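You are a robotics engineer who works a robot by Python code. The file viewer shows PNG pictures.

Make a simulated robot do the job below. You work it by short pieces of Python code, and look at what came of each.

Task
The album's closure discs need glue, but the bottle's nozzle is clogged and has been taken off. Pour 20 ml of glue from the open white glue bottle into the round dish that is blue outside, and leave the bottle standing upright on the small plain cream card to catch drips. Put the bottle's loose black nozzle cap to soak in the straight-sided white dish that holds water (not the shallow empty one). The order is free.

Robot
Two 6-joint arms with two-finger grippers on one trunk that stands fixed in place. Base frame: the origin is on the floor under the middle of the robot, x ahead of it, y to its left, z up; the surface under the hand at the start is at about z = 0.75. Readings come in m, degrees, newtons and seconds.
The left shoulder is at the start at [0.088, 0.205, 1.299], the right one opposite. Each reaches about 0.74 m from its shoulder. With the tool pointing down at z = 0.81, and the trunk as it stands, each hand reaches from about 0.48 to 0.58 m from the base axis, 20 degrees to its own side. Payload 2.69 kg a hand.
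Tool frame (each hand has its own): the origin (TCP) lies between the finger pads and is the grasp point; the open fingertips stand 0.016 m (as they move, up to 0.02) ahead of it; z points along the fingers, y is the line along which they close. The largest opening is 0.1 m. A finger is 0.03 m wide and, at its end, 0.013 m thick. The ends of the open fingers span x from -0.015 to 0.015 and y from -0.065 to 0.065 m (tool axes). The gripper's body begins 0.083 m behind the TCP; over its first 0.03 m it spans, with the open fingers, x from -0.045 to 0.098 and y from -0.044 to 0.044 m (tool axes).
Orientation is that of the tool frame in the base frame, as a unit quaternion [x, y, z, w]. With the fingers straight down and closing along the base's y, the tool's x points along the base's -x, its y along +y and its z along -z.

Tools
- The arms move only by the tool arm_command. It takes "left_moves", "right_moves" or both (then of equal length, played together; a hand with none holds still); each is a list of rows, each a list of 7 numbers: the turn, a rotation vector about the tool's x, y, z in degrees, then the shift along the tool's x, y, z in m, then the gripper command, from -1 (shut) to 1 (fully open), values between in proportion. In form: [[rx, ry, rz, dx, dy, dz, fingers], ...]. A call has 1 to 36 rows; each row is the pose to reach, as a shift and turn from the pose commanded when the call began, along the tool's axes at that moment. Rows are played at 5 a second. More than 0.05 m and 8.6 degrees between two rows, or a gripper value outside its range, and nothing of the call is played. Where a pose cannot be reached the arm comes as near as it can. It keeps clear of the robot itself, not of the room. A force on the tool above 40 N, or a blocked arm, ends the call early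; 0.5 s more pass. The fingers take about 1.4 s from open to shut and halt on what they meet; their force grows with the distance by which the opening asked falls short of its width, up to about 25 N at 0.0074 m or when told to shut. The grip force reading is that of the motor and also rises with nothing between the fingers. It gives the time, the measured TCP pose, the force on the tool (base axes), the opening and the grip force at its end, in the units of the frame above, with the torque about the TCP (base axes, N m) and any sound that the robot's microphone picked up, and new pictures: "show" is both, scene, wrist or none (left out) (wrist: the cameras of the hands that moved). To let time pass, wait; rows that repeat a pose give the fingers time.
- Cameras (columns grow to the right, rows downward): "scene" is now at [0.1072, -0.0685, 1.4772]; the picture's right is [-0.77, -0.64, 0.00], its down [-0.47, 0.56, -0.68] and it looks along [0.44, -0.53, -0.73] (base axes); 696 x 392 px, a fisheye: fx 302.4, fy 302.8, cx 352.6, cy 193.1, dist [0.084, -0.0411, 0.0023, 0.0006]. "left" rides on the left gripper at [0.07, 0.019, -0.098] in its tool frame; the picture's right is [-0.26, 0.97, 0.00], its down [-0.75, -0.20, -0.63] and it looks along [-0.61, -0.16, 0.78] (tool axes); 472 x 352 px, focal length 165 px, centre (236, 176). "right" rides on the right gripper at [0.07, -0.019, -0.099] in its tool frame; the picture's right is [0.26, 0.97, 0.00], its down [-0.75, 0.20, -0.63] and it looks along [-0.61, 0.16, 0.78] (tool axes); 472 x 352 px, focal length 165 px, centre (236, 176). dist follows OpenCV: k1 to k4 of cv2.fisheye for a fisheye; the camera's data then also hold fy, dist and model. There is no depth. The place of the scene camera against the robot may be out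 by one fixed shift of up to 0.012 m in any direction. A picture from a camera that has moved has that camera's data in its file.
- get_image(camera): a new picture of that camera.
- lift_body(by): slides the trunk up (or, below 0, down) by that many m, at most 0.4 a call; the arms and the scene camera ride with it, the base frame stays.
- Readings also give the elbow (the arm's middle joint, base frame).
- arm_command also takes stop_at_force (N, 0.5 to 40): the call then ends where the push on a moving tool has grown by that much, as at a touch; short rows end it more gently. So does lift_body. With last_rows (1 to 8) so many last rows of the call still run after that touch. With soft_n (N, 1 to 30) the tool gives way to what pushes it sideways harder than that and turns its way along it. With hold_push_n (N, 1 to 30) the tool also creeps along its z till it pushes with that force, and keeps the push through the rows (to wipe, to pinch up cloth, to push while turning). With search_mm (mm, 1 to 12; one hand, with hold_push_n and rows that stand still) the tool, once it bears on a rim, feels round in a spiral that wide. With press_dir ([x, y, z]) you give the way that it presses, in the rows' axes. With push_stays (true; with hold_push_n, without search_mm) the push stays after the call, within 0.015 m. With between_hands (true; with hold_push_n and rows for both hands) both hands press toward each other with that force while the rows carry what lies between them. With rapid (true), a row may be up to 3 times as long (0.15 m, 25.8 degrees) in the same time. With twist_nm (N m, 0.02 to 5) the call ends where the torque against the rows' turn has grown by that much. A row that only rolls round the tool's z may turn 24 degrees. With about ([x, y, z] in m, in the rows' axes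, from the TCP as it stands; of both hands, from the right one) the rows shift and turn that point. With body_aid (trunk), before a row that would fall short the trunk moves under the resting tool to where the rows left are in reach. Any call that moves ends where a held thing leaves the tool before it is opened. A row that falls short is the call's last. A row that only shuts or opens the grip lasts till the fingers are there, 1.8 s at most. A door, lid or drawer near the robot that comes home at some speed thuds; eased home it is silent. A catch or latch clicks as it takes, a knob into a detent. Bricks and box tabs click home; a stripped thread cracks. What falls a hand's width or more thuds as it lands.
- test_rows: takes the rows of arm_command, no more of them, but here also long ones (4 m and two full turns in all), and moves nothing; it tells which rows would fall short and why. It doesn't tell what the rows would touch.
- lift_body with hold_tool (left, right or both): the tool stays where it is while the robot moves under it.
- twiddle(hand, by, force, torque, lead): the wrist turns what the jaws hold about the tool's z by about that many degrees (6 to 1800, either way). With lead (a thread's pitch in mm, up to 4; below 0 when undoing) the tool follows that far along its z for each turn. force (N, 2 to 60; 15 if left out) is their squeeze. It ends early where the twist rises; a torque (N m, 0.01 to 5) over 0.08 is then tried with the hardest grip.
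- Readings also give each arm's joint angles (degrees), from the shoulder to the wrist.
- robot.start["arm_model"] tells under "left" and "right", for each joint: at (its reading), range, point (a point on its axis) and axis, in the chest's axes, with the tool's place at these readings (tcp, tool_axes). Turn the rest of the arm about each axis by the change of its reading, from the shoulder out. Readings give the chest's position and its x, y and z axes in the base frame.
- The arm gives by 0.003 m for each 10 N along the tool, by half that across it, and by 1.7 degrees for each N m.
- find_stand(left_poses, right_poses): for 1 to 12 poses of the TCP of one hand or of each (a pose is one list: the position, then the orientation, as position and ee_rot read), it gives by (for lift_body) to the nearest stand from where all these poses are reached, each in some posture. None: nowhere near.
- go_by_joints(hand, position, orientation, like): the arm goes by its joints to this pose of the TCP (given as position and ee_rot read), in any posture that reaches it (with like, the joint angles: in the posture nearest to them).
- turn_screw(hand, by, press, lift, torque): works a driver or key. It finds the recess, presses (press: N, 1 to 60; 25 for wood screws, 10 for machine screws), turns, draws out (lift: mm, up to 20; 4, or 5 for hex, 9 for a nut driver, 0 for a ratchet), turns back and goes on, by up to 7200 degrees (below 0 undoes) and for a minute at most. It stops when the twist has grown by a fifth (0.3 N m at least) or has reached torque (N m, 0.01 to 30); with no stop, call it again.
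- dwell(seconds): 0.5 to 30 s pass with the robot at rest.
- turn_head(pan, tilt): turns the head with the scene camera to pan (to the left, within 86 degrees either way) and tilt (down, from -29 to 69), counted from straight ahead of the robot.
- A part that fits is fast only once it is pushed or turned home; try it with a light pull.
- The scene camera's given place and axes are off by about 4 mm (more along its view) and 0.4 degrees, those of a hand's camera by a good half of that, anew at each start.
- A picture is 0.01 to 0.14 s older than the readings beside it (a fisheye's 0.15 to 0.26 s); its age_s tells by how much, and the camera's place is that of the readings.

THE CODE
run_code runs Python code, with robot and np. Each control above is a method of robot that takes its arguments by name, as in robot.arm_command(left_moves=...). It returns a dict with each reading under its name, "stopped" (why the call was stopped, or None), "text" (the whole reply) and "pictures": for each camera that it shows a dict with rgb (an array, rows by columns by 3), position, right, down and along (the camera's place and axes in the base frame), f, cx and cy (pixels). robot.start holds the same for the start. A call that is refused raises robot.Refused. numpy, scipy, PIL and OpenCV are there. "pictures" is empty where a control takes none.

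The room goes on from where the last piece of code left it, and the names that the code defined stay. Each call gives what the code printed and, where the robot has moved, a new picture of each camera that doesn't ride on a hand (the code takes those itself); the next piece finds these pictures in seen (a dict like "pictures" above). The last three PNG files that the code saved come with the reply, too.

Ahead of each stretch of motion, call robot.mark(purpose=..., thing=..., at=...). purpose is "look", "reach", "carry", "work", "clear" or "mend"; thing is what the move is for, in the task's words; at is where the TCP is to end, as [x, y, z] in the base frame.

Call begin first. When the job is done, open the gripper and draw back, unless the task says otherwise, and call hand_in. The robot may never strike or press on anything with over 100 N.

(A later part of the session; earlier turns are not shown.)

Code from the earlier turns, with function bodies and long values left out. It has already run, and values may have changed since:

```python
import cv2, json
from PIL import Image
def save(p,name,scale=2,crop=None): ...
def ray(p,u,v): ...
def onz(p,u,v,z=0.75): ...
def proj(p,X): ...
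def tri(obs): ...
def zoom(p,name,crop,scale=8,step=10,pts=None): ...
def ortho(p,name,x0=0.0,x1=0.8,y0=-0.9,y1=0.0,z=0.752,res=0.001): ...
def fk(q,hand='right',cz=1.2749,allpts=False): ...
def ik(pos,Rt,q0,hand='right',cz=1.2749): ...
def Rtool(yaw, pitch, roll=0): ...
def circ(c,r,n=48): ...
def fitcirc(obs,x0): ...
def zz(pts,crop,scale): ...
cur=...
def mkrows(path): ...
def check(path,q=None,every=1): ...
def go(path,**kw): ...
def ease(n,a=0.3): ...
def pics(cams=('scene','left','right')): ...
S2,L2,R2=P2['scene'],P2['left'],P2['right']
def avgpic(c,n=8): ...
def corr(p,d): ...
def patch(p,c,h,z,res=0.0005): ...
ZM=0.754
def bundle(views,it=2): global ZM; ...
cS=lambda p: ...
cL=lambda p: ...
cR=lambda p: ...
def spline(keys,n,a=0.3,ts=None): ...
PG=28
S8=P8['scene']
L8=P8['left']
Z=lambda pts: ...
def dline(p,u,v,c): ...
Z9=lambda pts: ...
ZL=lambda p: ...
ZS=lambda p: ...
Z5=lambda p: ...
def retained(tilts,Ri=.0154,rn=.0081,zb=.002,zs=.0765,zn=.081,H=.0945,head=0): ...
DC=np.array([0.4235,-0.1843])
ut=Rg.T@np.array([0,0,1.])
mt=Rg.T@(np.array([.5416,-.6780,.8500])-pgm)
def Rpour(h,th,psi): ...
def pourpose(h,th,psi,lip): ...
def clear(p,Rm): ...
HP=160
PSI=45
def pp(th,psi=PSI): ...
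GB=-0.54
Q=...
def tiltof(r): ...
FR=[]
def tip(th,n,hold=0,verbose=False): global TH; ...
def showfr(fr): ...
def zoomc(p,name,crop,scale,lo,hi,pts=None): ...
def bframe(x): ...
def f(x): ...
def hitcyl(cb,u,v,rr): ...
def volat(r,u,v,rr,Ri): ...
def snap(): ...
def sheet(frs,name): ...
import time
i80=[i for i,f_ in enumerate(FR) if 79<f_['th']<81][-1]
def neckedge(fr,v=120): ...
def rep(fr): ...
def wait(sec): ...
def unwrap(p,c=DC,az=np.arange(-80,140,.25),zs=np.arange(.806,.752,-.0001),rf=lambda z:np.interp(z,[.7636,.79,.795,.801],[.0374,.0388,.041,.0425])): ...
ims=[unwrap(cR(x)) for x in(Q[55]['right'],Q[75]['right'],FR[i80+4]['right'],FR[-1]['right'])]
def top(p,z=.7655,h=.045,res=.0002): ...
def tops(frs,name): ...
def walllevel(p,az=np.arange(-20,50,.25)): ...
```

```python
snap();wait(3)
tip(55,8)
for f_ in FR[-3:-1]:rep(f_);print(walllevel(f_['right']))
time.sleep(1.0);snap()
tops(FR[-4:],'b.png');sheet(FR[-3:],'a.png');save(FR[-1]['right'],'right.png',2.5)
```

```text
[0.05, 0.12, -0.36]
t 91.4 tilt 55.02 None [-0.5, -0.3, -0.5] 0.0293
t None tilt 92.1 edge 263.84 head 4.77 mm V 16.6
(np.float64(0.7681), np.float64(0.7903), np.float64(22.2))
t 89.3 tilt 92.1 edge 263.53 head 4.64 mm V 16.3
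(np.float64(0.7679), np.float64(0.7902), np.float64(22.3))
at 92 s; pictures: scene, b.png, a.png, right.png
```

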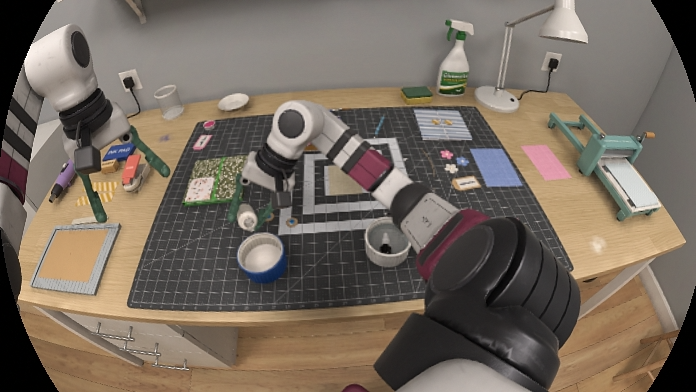

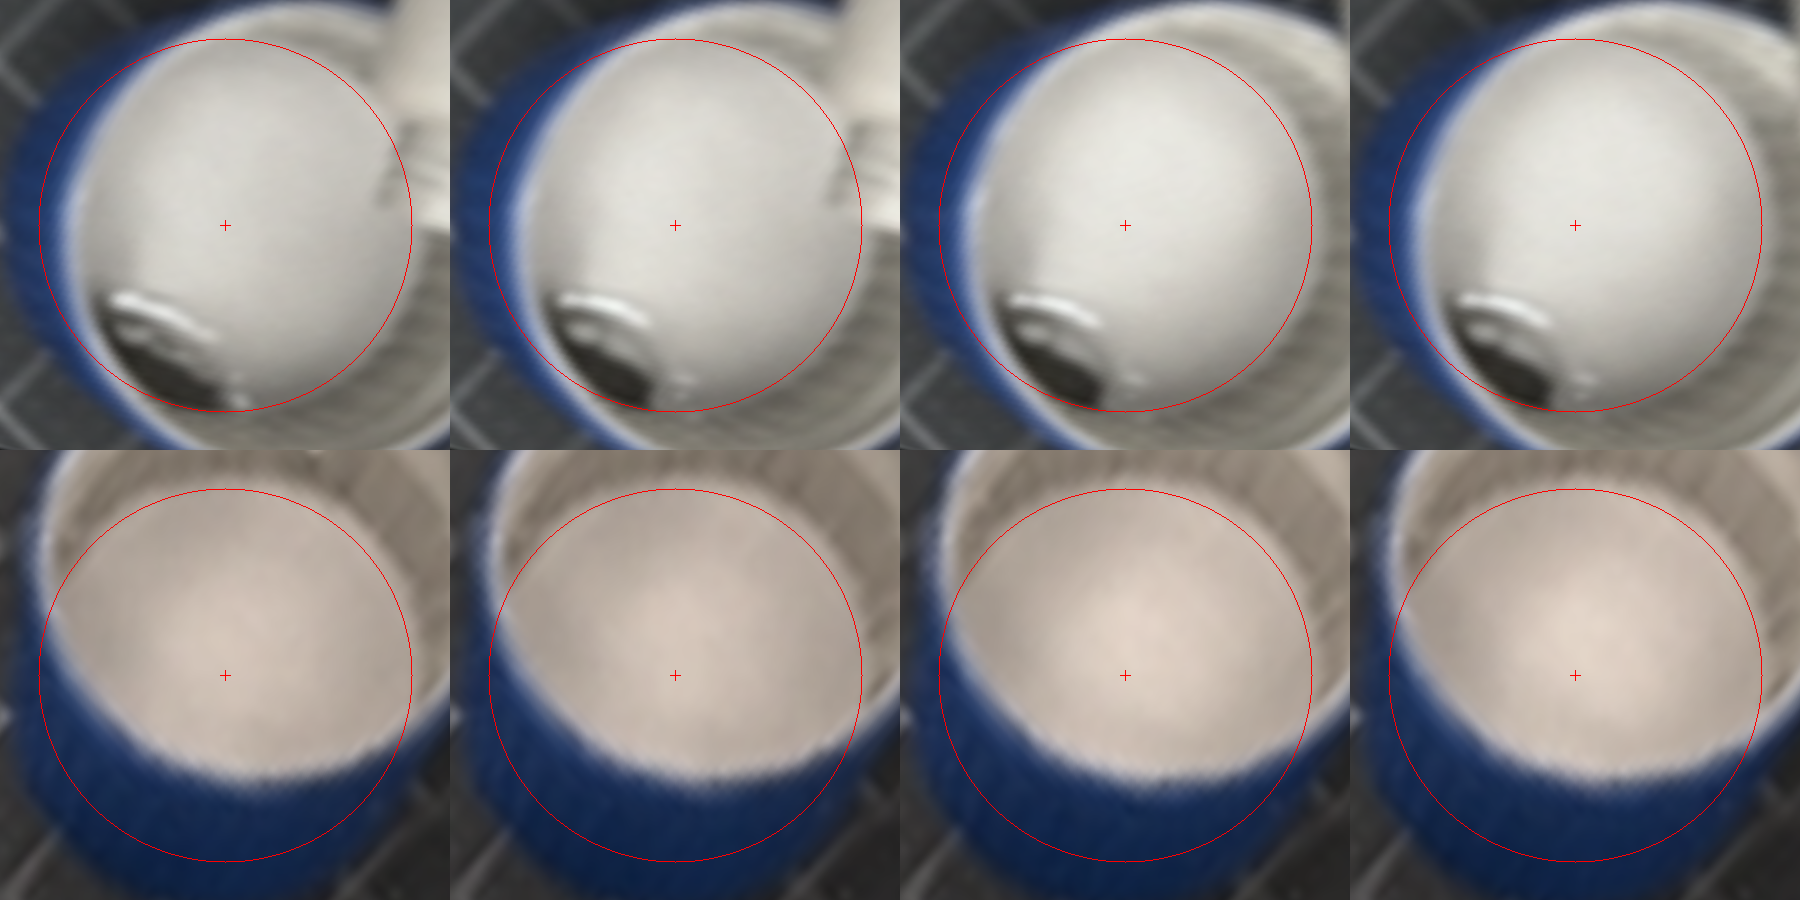

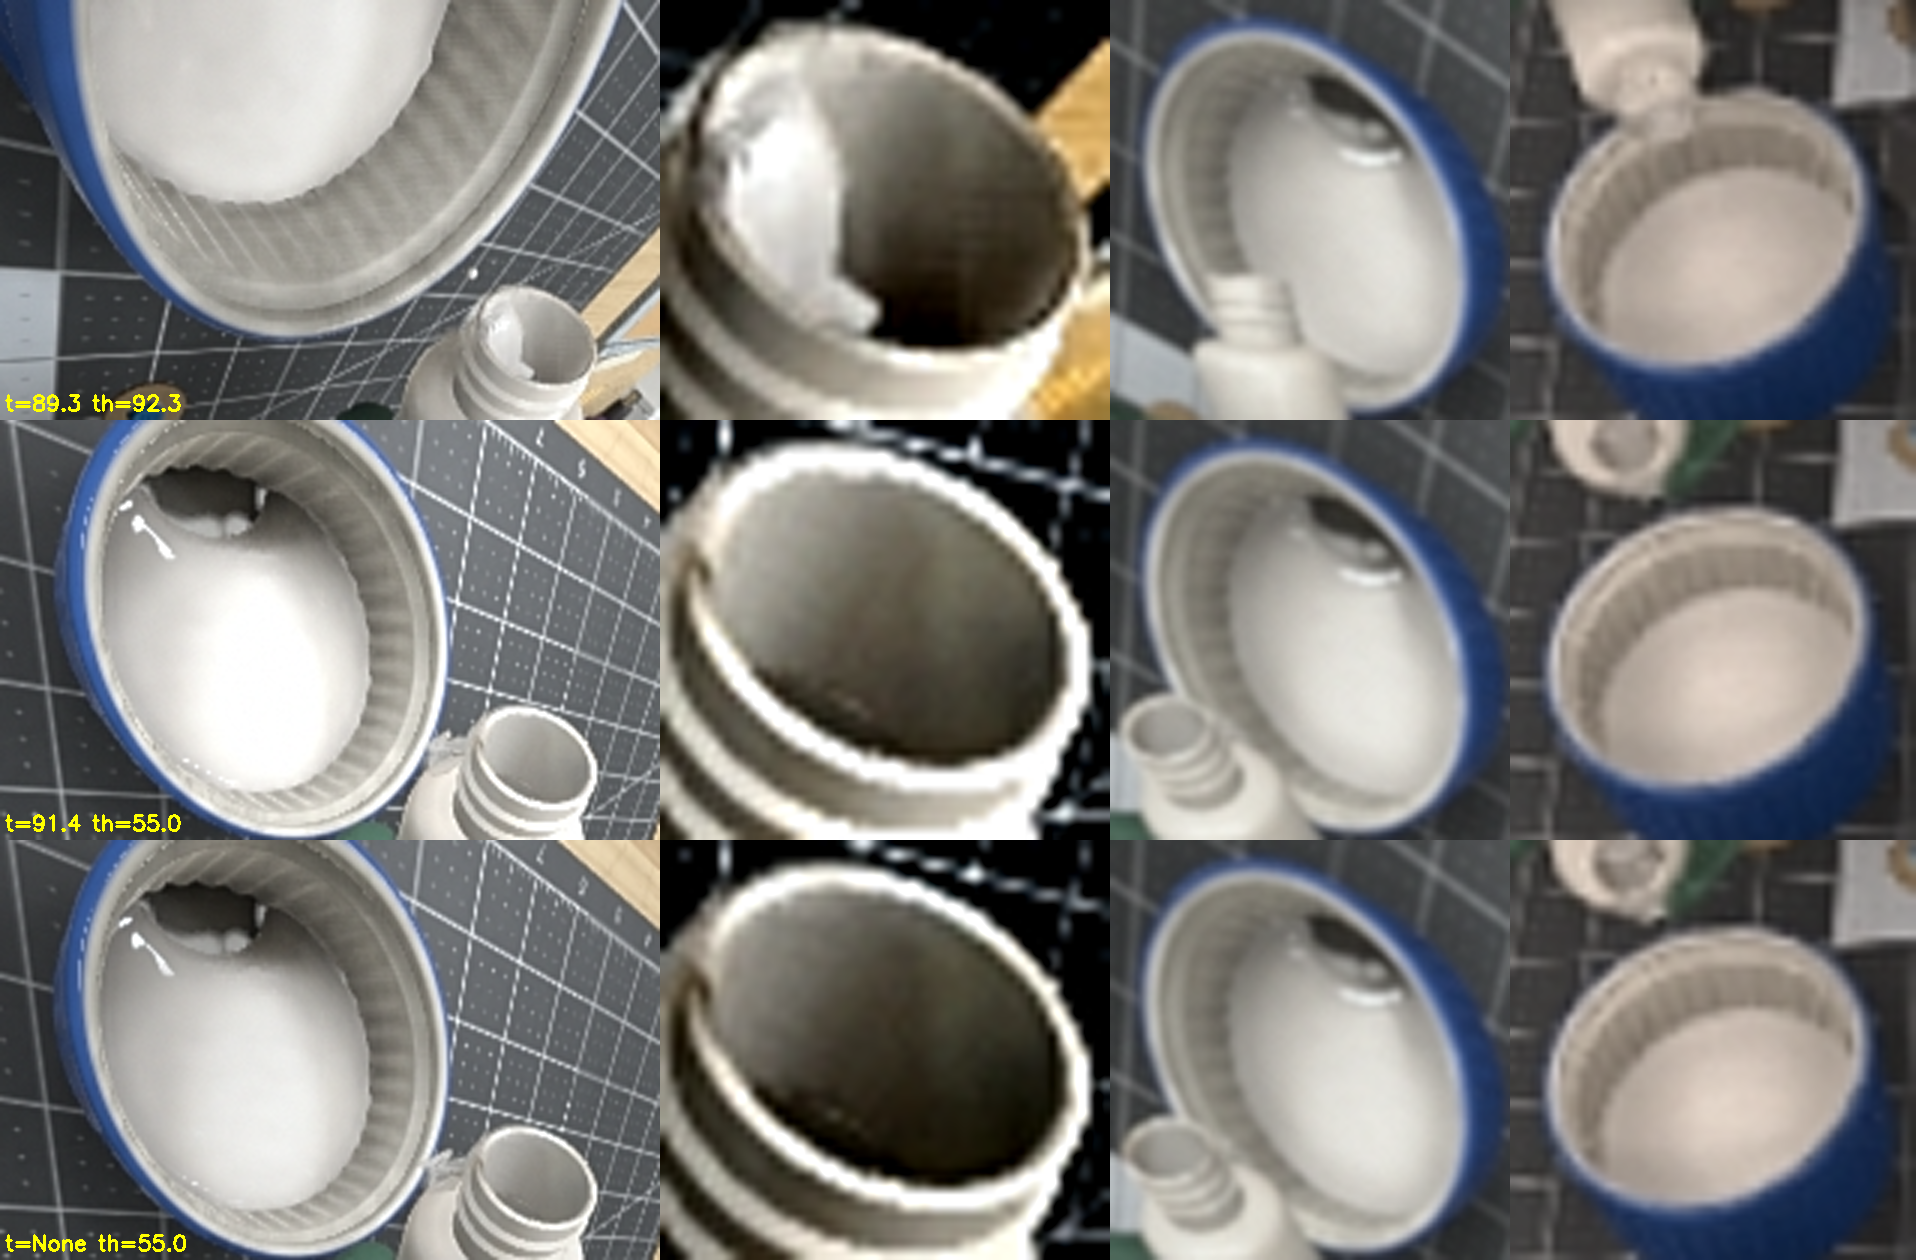

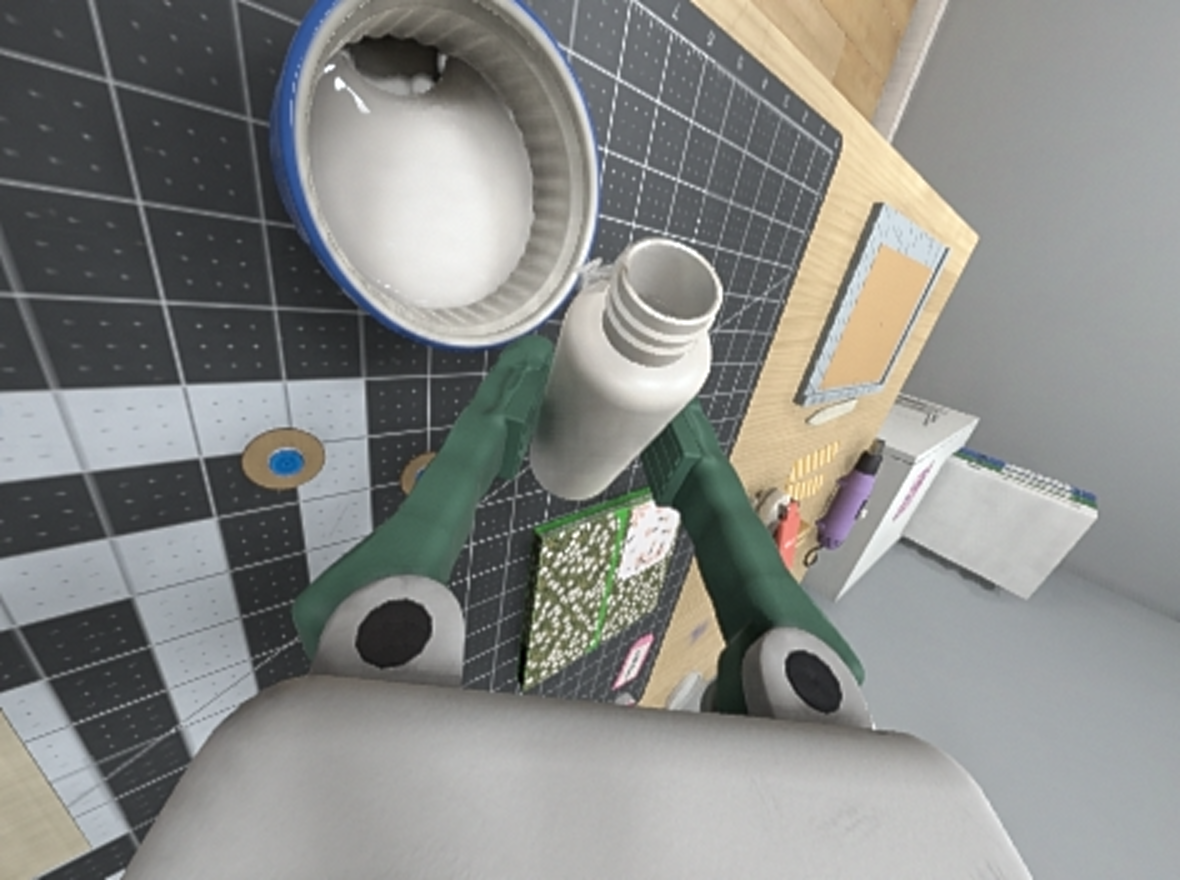

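```python
E={c:avgpic(c,6) for c in ('right','scene','left')}
az=np.arange(-60,200,.25)
ims=[unwrap(cR(x),az=az) for x in(Q[55]['right'],E['right'])]
for im in ims:
    for z in(.76,.765,.77,.79,.80): y=int(round((.806-z)/.0001));cv2.line(im,(0,y),(30,y),(255,0,0));cv2.putText(im,str(z),(32,y+4),0,.4,(255,0,0))
Image.fromarray(np.vstack(ims)).save('b.png')
for a0 in(0,30,60,90):print(a0,walllevel(Q[55]['right'],np.arange(a0,a0+30,.25)),walllevel(E['right'],np.arange(a0,a0+30,.25)))
Image.fromarray(cv2.resize(np.hstack([top(cR(Q[55]['right']),z=.7636),top(cR(E['right']),z=.7636),top(cR(E['right']),z=.7684)]),None,fx=1.4,fy=1.4)).save('c.png')
zoom(E['right'],'a.png',(100,0,300,160),7)
```

```text
0 (np.float64(0.7667), np.float64(0.7917), np.float64(25.0)) (np.float64(0.7671), np.float64(0.7891), np.float64(22.0))
30 (np.float64(0.7657), np.float64(0.7914), np.float64(25.7)) (np.float64(0.7667), np.float64(0.7893), np.float64(22.6))
60 (np.float64(0.7654), np.float64(0.7912), np.float64(25.8)) (np.float64(0.7672), np.float64(0.7899), np.float64(22.7))
90 (np.float64(0.76), np.float64(0.7909), np.float64(30.9)) (np.float64(0.7683), np.float64(0.7902), np.float64(21.9))
at 95 s; pictures: b.png, c.png, a.png
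```

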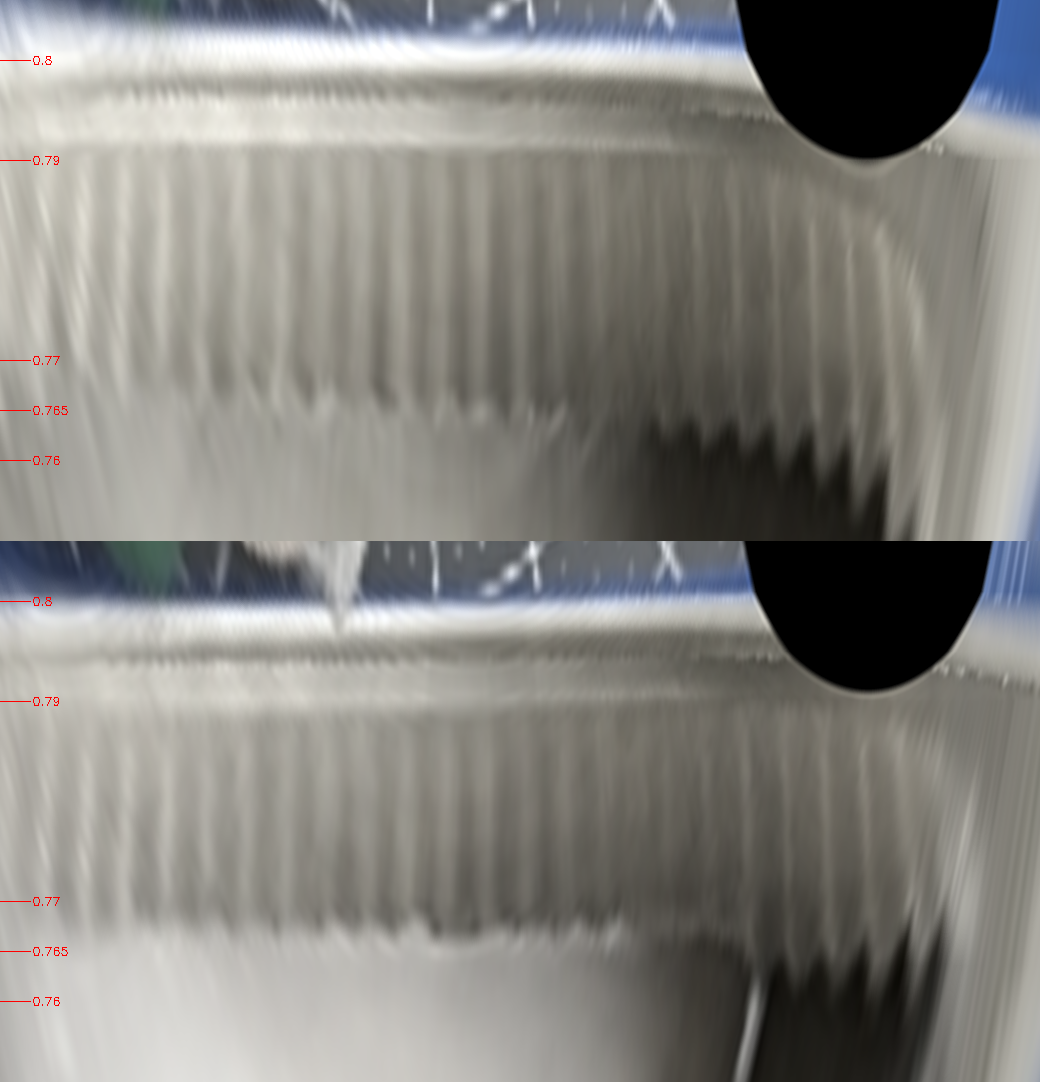

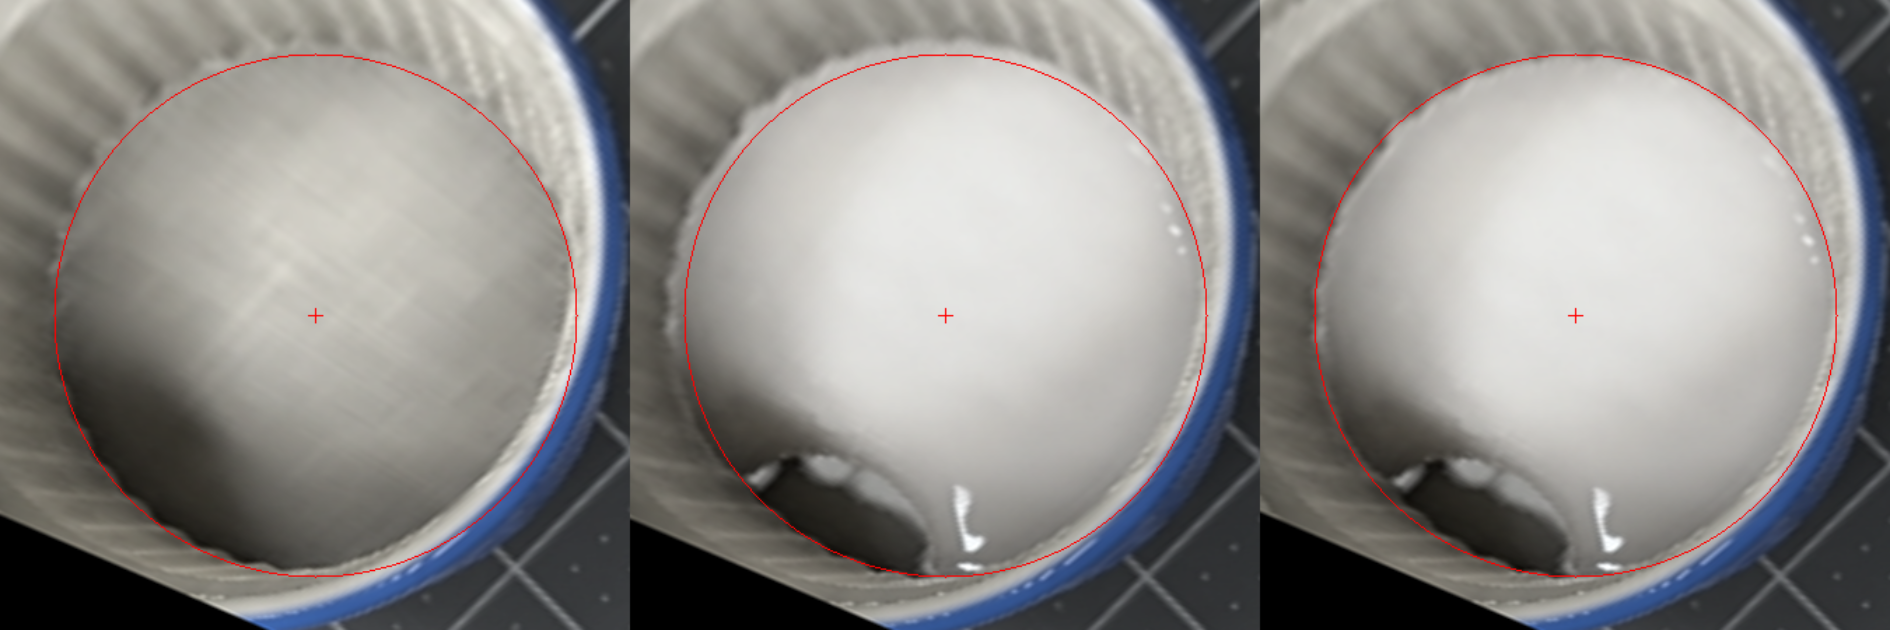

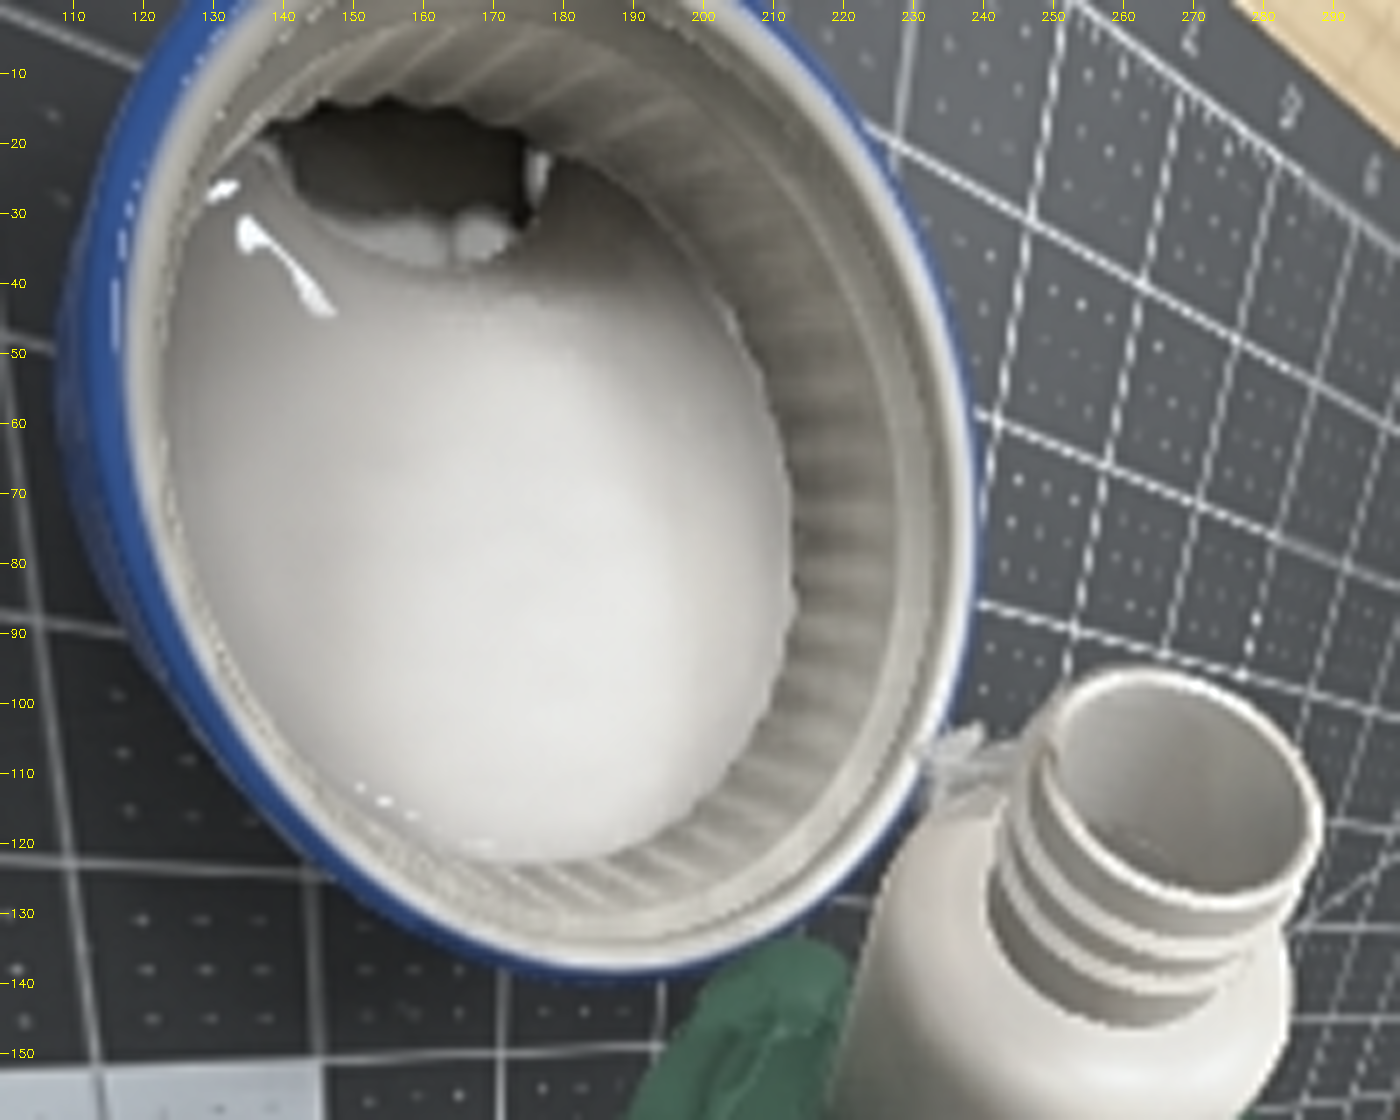

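```python
from scipy.ndimage import map_coordinates, gaussian_filter
hm=np.zeros((352,472),np.uint8)
for poly in ([(505,330),(560,325),(575,255),(625,228),(725,240),(735,400),(790,560),(880,650),(885,725),(970,745),(1045,880),(100,880),(225,690),(300,660),(280,600),(400,505)],):
    cv2.fillPoly(hm,[(np.array(poly)/2.5).astype(np.int32)],1)
hm=cv2.dilate(hm,np.ones((7,7),np.uint8))
gx=np.arange(.33,.60,.0005);gy=np.arange(-.34,-.02,.0005);GY,GX=np.meshgrid(gy,gx);GP=np.stack([GX,GY,np.full(GX.shape,ZM)],-1).reshape(-1,3)
def feat(p,sig):
    q=proj(p,GP);g=cv2.cvtColor(p['rgb'],cv2.COLOR_RGB2GRAY).astype(np.float32)
    im=map_coordinates(g,[q[:,1],q[:,0]],order=1,mode='nearest').reshape(GX.shape);im=np.log(im+20)
    return (cv2.GaussianBlur(im,(0,0),sig)-cv2.GaussianBlur(im,(0,0),sig*2.2)).ravel()
def valid(p):
    q=proj(p,GP);ok=(q[:,0]>2)&(q[:,0]<469)&(q[:,1]>2)&(q[:,1]<349)&((GP-p['position'])@p['along']>.01)
    ok&=hm[np.clip(q[:,1],0,351).astype(int),np.clip(q[:,0],0,471).astype(int)]==0
    for z in np.linspace(ZM,.803,6):
        X=GP+(p['position']-GP)*((z-ZM)/(p['position'][2]-ZM));ok&=np.hypot(*(X[:,:2]-DC).T)>.048
    ok&=(GP[:,0]*.735-GP[:,1]*.678)>.345
    for c in((.509,-.263),(.458,-.288)):ok&=np.hypot(*(GP[:,:2]-c).T)>.02
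    return cv2.erode(ok.reshape(GX.shape).astype(np.uint8),np.ones((17,17),np.uint8)).ravel()>0
def align(p,ref):
    d=np.zeros(6);m=np.where(valid(p)&valid(ref))[0][::5]
    for sig in(6,3):
        fr_=feat(ref,sig)[m]
        def f(d): return feat(corr(p,d),sig)[m]-fr_
        for it in range(4):
            e=f(d);J=np.stack([(f(d+np.eye(6)[k]*h)-e)/h for k,h in enumerate([1e-4]*3+[5e-4]*3)],1)
            w=1/np.sqrt(1+(e/(2*np.std(e)))**2);d=d-np.linalg.lstsq(J*w[:,None],e*w,rcond=None)[0]
    print(len(m),d,round(np.std(f(d))/np.std(fr_),3));return corr(p,d)
REF=cR(E['right'])
AV={'e55':Q[55]['right'],'e68':Q[68]['right'],'e75':Q[75]['right'],'e84':FR[i80+2]['right'],'e88':FR[i80+4]['right'],'f92':FR[-3]['right']}
AV={k:align(cR(v),REF) for k,v in AV.items()};AV['f55']=REF
az=np.arange(-60,165,.25)
ims=[]
for k in('e55','f55','e88','f92'):
    im=unwrap(AV[k],az=az)
    for z in np.arange(.76,.801,.005): y=int(round((.806-z)/.0001));cv2.line(im,(0,y),(30,y),(255,0,0));cv2.putText(im,'%.3f'%z,(32,y+4),0,.4,(255,0,0));cv2.line(im,(400,y),(410,y),(255,0,0))
    cv2.putText(im,k,(100,520),0,.8,(255,0,0),2);ims.append(im)
Image.fromarray(np.vstack([np.hstack(ims[:2]),np.hstack(ims[2:])])).save('b.png')
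for k in AV:print(k,AV[k]['position'])
```

```text
13088 [-0.0017 -0.0015  0.0005 -0.0002 -0.0002  0.0001] 0.119
8973 [ 0.0004  0.001  -0.0005 -0.0004  0.0004  0.0002] 0.113
7142 [-0.     -0.0009 -0.001  -0.0013  0.0008 -0.0003] 0.123
5427 [-0.      0.0007 -0.0006 -0.0017  0.0011 -0.0022] 0.129
4740 [-0.0004 -0.0001 -0.0003 -0.0008  0.0003 -0.0004] 0.132
4033 [-0.0008  0.0006 -0.0014 -0.0024  0.0029 -0.0002] 0.144
e55 [ 0.3885 -0.2307  0.923 ]
e68 [ 0.3769 -0.2259  0.9012]
e75 [ 0.3719 -0.2232  0.8883]
e84 [ 0.3654 -0.2214  0.8737]
e88 [ 0.3638 -0.2209  0.8671]
f92 [ 0.3611 -0.2199  0.8605]
f55 [ 0.388  -0.2309  0.923 ]
at 95 s; pictures: b.png
```

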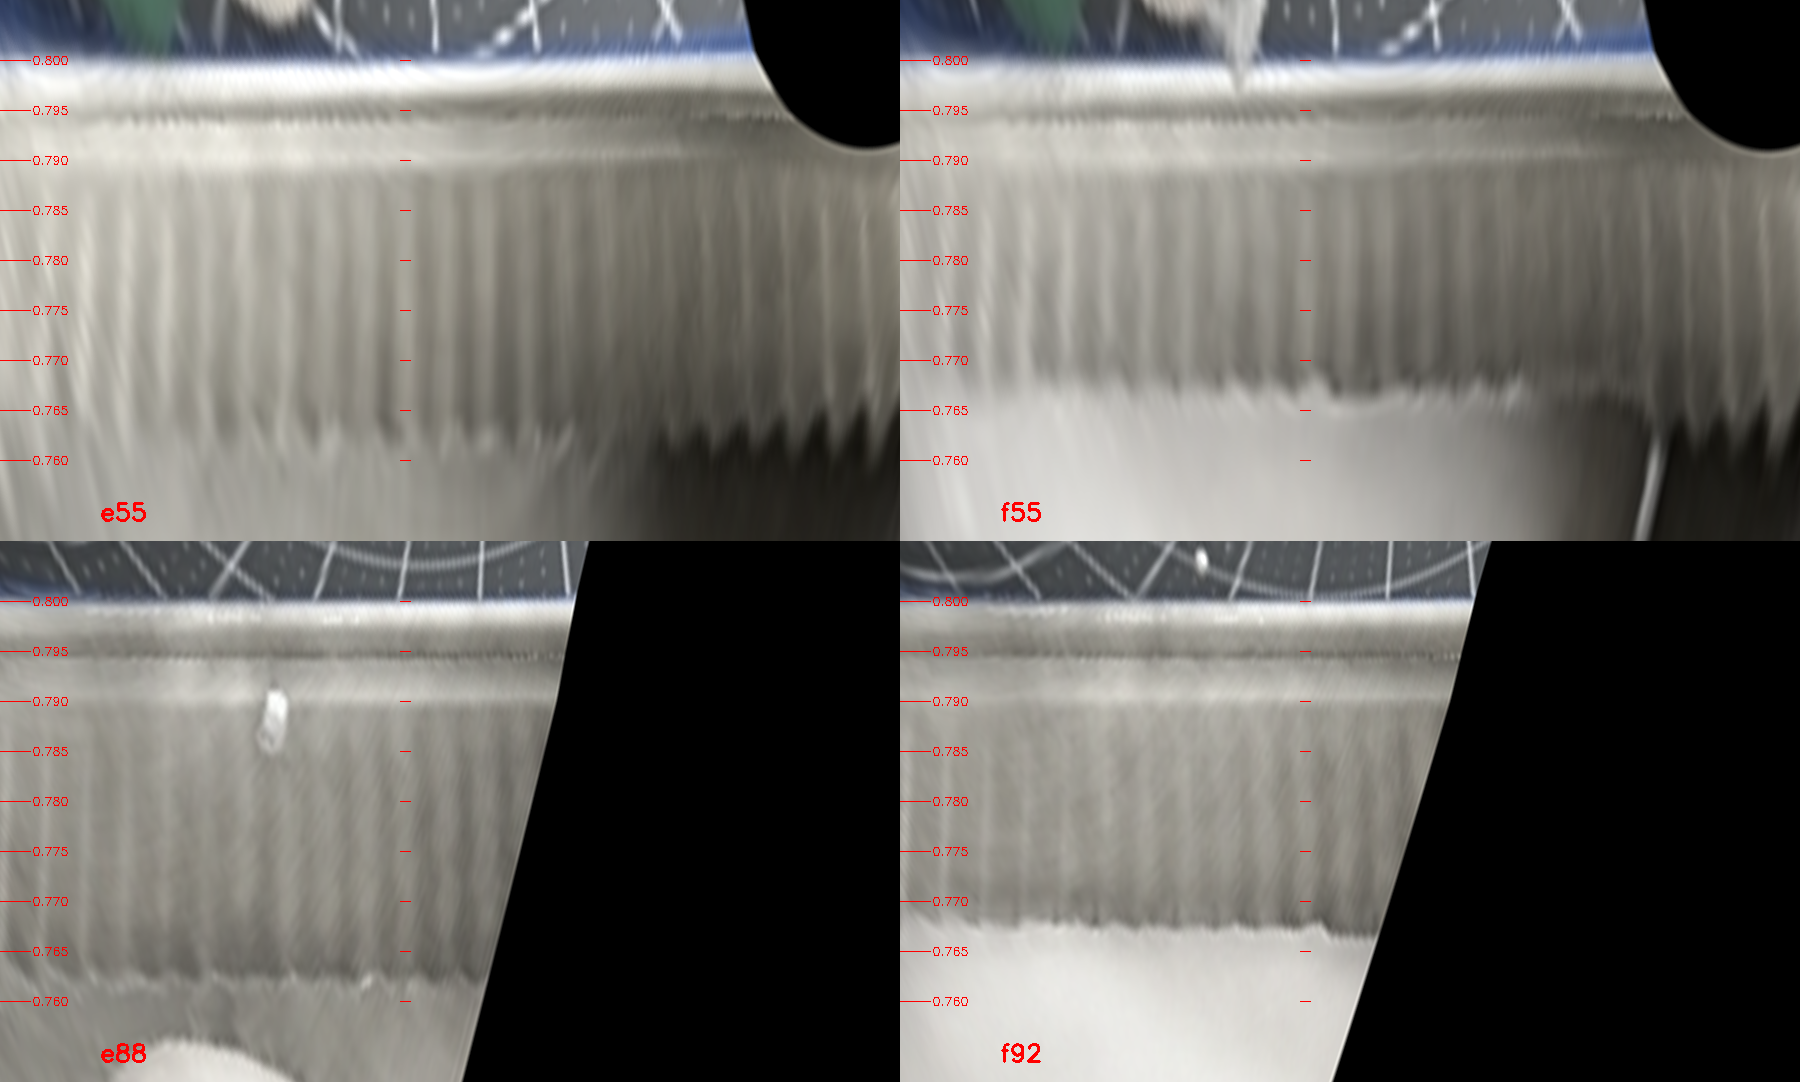

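```python
cc=np.array([onz(cS(S8),*p,ZM) for p in zz([(820,413),(895,409),(905,483),(822,489)],(0,0),2.5)]);print(cc.mean(0))
cl=np.array([onz(cL(L8),*p,ZM) for p in zz([(36,193),(160,248),(168,351),(60,313)],(0,0),2.5)]);print(cl.mean(0))
cr=np.array([onz(cR(R2),*p,ZM) for p in zz([(951,46),(1081,277)],(0,0),2.5)]);print(cr.mean(0))
CC=(cc.mean(0)+cl.mean(0)+cr.mean(0))[:2]/3
YS=30
keys=[[*cur['p'],HP,55,PSI],[.468,-.205,.858,156,28,28],[.466,-.275,.862,143,5,10],[.460,-.41,.84,125,0,1],[*CC,.803,YS+90,0,0]]
K=spline(keys,19,a=.15,ts=[0,.3,.58,.84,1])
path=[(k[:3],Rpour(*k[3:]),GB) for k in K]
q=check(path,every=3)
for (p,Rm,g) in path[:12]: print((p+Rm@mt).round(3),round(np.degrees(np.arccos((Rm@ut)[2]))),clear(p,Rm))
aS=np.array([np.cos(np.radians(YS)),np.sin(np.radians(YS))])
check([(np.r_[CC,.79],Rtool(YS,PG),0),(np.r_[CC-.075*aS,.84],Rtool(YS,PG),0)],q)
t=robot.test_rows(right_moves=mkrows(path))['text'];print(t)
```

```text
[ 0.4602 -0.4594  0.7544]
[ 0.459  -0.4587  0.7544]
[ 0.4598 -0.4582  0.7544]
0 [ 0.479 -0.205  0.84 ] [  29.   40.    0.   88. -105.   94. -117.] 0.0 elb/wr [ 0.233 -0.383  0.884  0.433 -0.325  0.999]
3 [ 0.472 -0.205  0.852] [  29.   41.    0.   84.  -95.   94. -108.] 0.0 elb/wr [ 0.23  -0.388  0.886  0.437 -0.348  0.994]
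6 [ 0.468 -0.208  0.859] [ 25.  43.   0.  83. -86.  88. -92.] 0.0 elb/wr [ 0.212 -0.397  0.88   0.426 -0.37   0.978]
9 [ 0.466 -0.258  0.862] [ 15.  51.   0.  84. -74.  74. -75.] 0.0 elb/wr [ 0.163 -0.431  0.889  0.389 -0.419  0.962]
12 [ 0.463 -0.345  0.855] [  1.  62.   0.  85. -61.  55. -72.] 0.0 elb/wr [ 0.102 -0.467  0.922  0.338 -0.477  0.951]
15 [ 0.46  -0.432  0.829] [ -6.  65.   0.  76. -51.  47. -79.] 0.0 elb/wr [ 0.076 -0.473  0.931  0.308 -0.531  0.925]
18 [ 0.46  -0.459  0.803] [ -5.  62.   0.  69. -50.  49. -84.] 0.0 elb/wr [ 0.08  -0.466  0.917  0.303 -0.55   0.899]
[ 0.435 -0.189  0.876] 54 [0.023 0.052 0.008 0.051 0.089 0.113]
[ 0.435 -0.189  0.881] 51 [0.024 0.054 0.01  0.053 0.092 0.113]
[ 0.435 -0.19   0.889] 46 [0.023 0.057 0.012 0.057 0.095 0.111]
[ 0.437 -0.191  0.898] 40 [0.022 0.06  0.014 0.062 0.096 0.11 ]
[ 0.439 -0.192  0.905] 35 [0.019 0.063 0.018 0.066 0.095 0.108]
[ 0.442 -0.194  0.91 ] 29 [0.018 0.064 0.022 0.069 0.094 0.106]
[ 0.446 -0.198  0.914] 24 [0.019 0.066 0.026 0.072 0.092 0.104]
[ 0.452 -0.212  0.917] 18 [0.021 0.067 0.028 0.076 0.096 0.103]
[ 0.457 -0.231  0.92 ] 12 [0.026 0.069 0.031 0.079 0.106 0.103]
[ 0.461 -0.254  0.921] 7 [0.036 0.07  0.037 0.081 0.118 0.104]
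[ 0.462 -0.278  0.921] 5 [0.051 0.071 0.048 0.083 0.13  0.104]
[ 0.462 -0.308  0.919] 3 [0.075 0.069 0.068 0.081 0.148 0.103]
0 [ 0.46  -0.459  0.79 ] [ -4.  60.   0.  67. -51.  49. -86.] 0.0 elb/wr [ 0.082 -0.461  0.909  0.303 -0.549  0.886]
1 [ 0.395 -0.496  0.84 ] [ -26.   77.    0.   78.  -20.   45. -100.] 0.0 elb/wr [ 0.024 -0.491  0.994  0.238 -0.587  0.936]
rows 19 max step 0.0366 9.38
every row is in reach
at 98 s; pictures: scene
```

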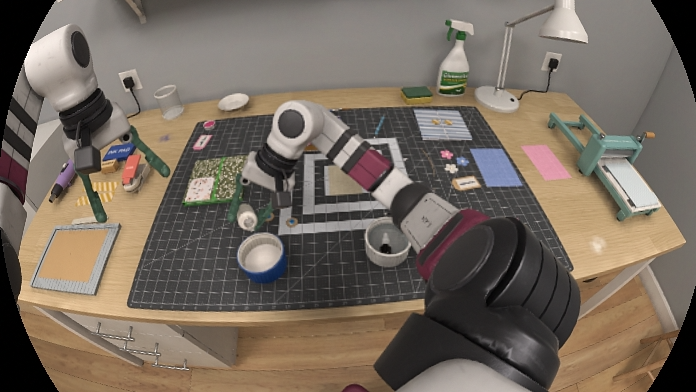

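```python
K=spline(keys,22,a=.15,ts=[0,.3,.58,.84,1])
path=[(k[:3],Rpour(*k[3:]),GB) for k in K]
robot.mark(purpose='carry',thing='white glue bottle',at=[float(CC[0]),float(CC[1]),0.791])
r=go(path)
P11=pics();save(P11['right'],'right.png',2.5);zoom(P11['scene'],'a.png',(230,120,430,290),6);zoom(P11['left'],'b.png',(0,0,200,170),6)
print(tiltof(r))
```

```text
rows 22 max step 0.032 8.12
time_s: 102.3
right_position: [0.4595, -0.4601, 0.8029]
right_ee_rot: [0.827, 0.22, 0.499, -0.134]
right_contact_force: [0.0, -0.4, -0.6]
right_torque: [0.01, -0.02, 0.01]
right_grip_width: 0.0293
right_finger_force: 15.2
right_joint angles: [-4.4, 61.5, 0.0, 68.6, -50.3, 48.8, -84.1]
right_elbow: [0.0822, -0.4636, 0.9175]
right joints allow a turn about the tool's z of: [250.0, -80.0]
chest position: [0.0003, -0.0005, 1.0559]
stopped None err [-0.0001 -0.0013 -0.0001] [-0.1104  0.1438  0.0786]
0.14464904501804407
at 102 s; pictures: scene, right.png, a.png, b.png
```

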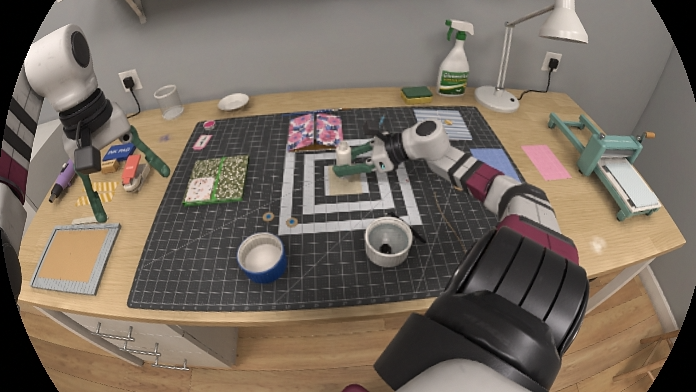

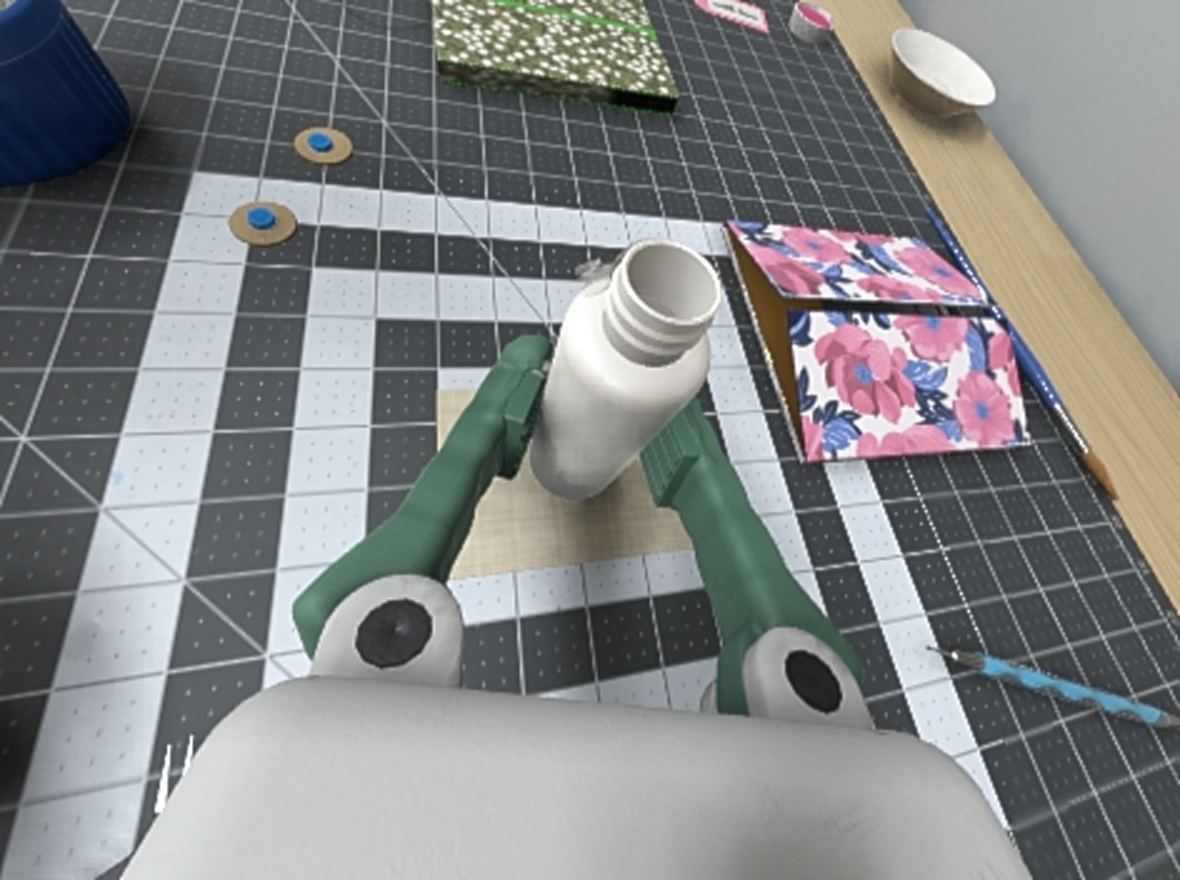

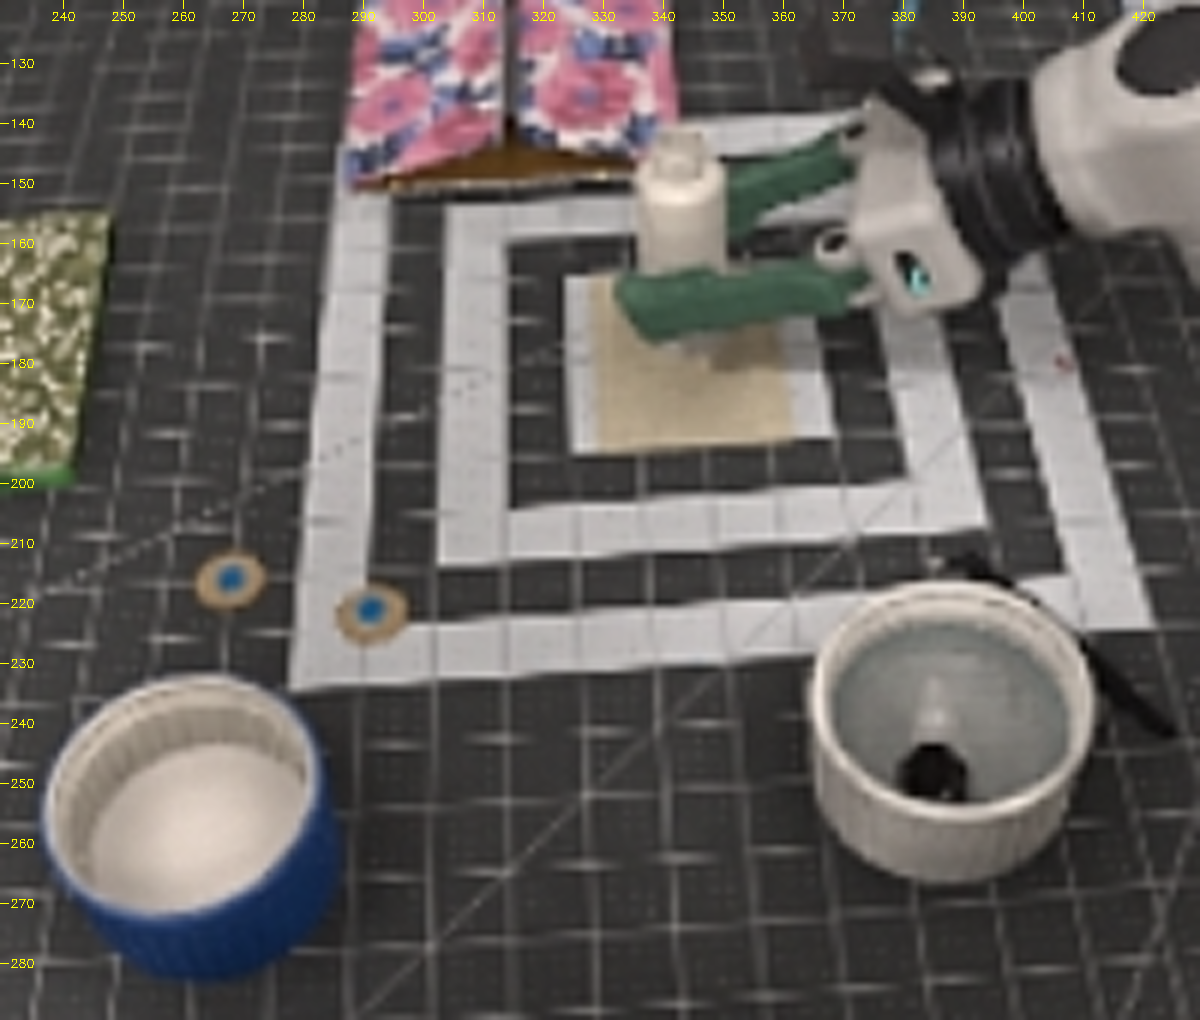

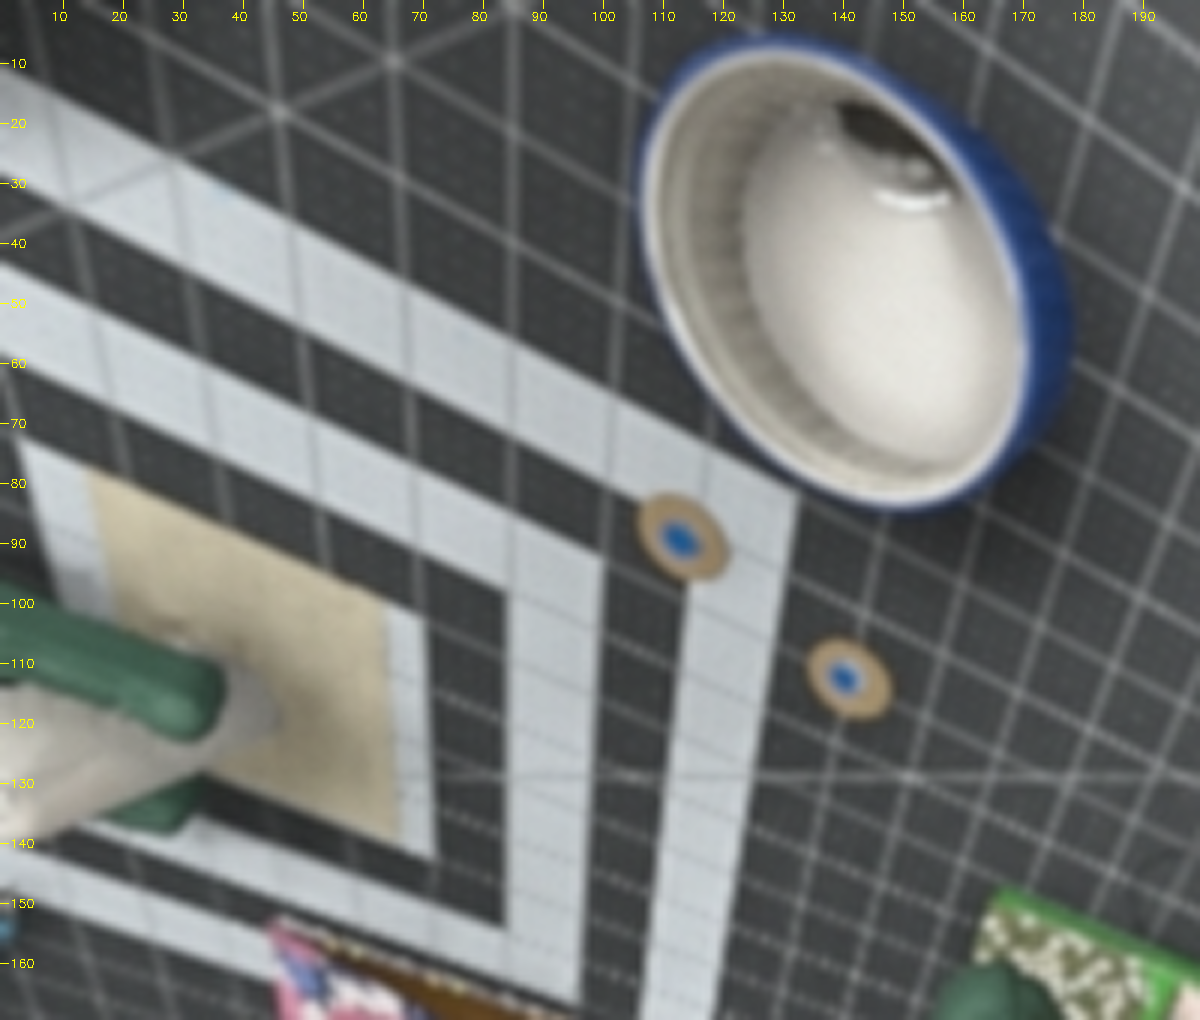

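```python
path=[(np.r_[CC,z],cur['R'],GB) for z in (.799,.7955,.793,.7917,.7907,.7899,.7892,.7886)]
r=go(path,stop_at_force=2.5)
P12=pics();save(P12['right'],'right.png',2.5)
```

```text
rows 8 max step 0.004 0
time_s: 106.4
right_position: [0.4594, -0.4574, 0.7912]
right_ee_rot: [0.828, 0.22, 0.499, -0.133]
right_contact_force: [-0.5, 0.5, 1.1]
right_torque: [0.0, 0.01, -0.01]
right_grip_width: 0.0293
right_finger_force: 15.1
right_joint angles: [-3.9, 59.6, 0.0, 67.1, -51.2, 49.2, -85.7]
right_elbow: [0.0855, -0.4621, 0.9087]
right joints allow a turn about the tool's z of: [250.0, -80.0]
chest position: [0.0002, -0.0003, 1.0559]
stopped in row 8 (right hand): the force on the tool changed by as much as was asked; the commanded pose now lies on the row's line, as far along as the tool got
stopped stopped in row 8 (right hand): the force on the tool changed by as much as was asked; the commanded pose now lies on the row's line, as far along as the tool got err [-0.0002  0.0014  0.0026] [-0.2205  0.0613  0.0468]
at 106 s; pictures: scene, right.png
```

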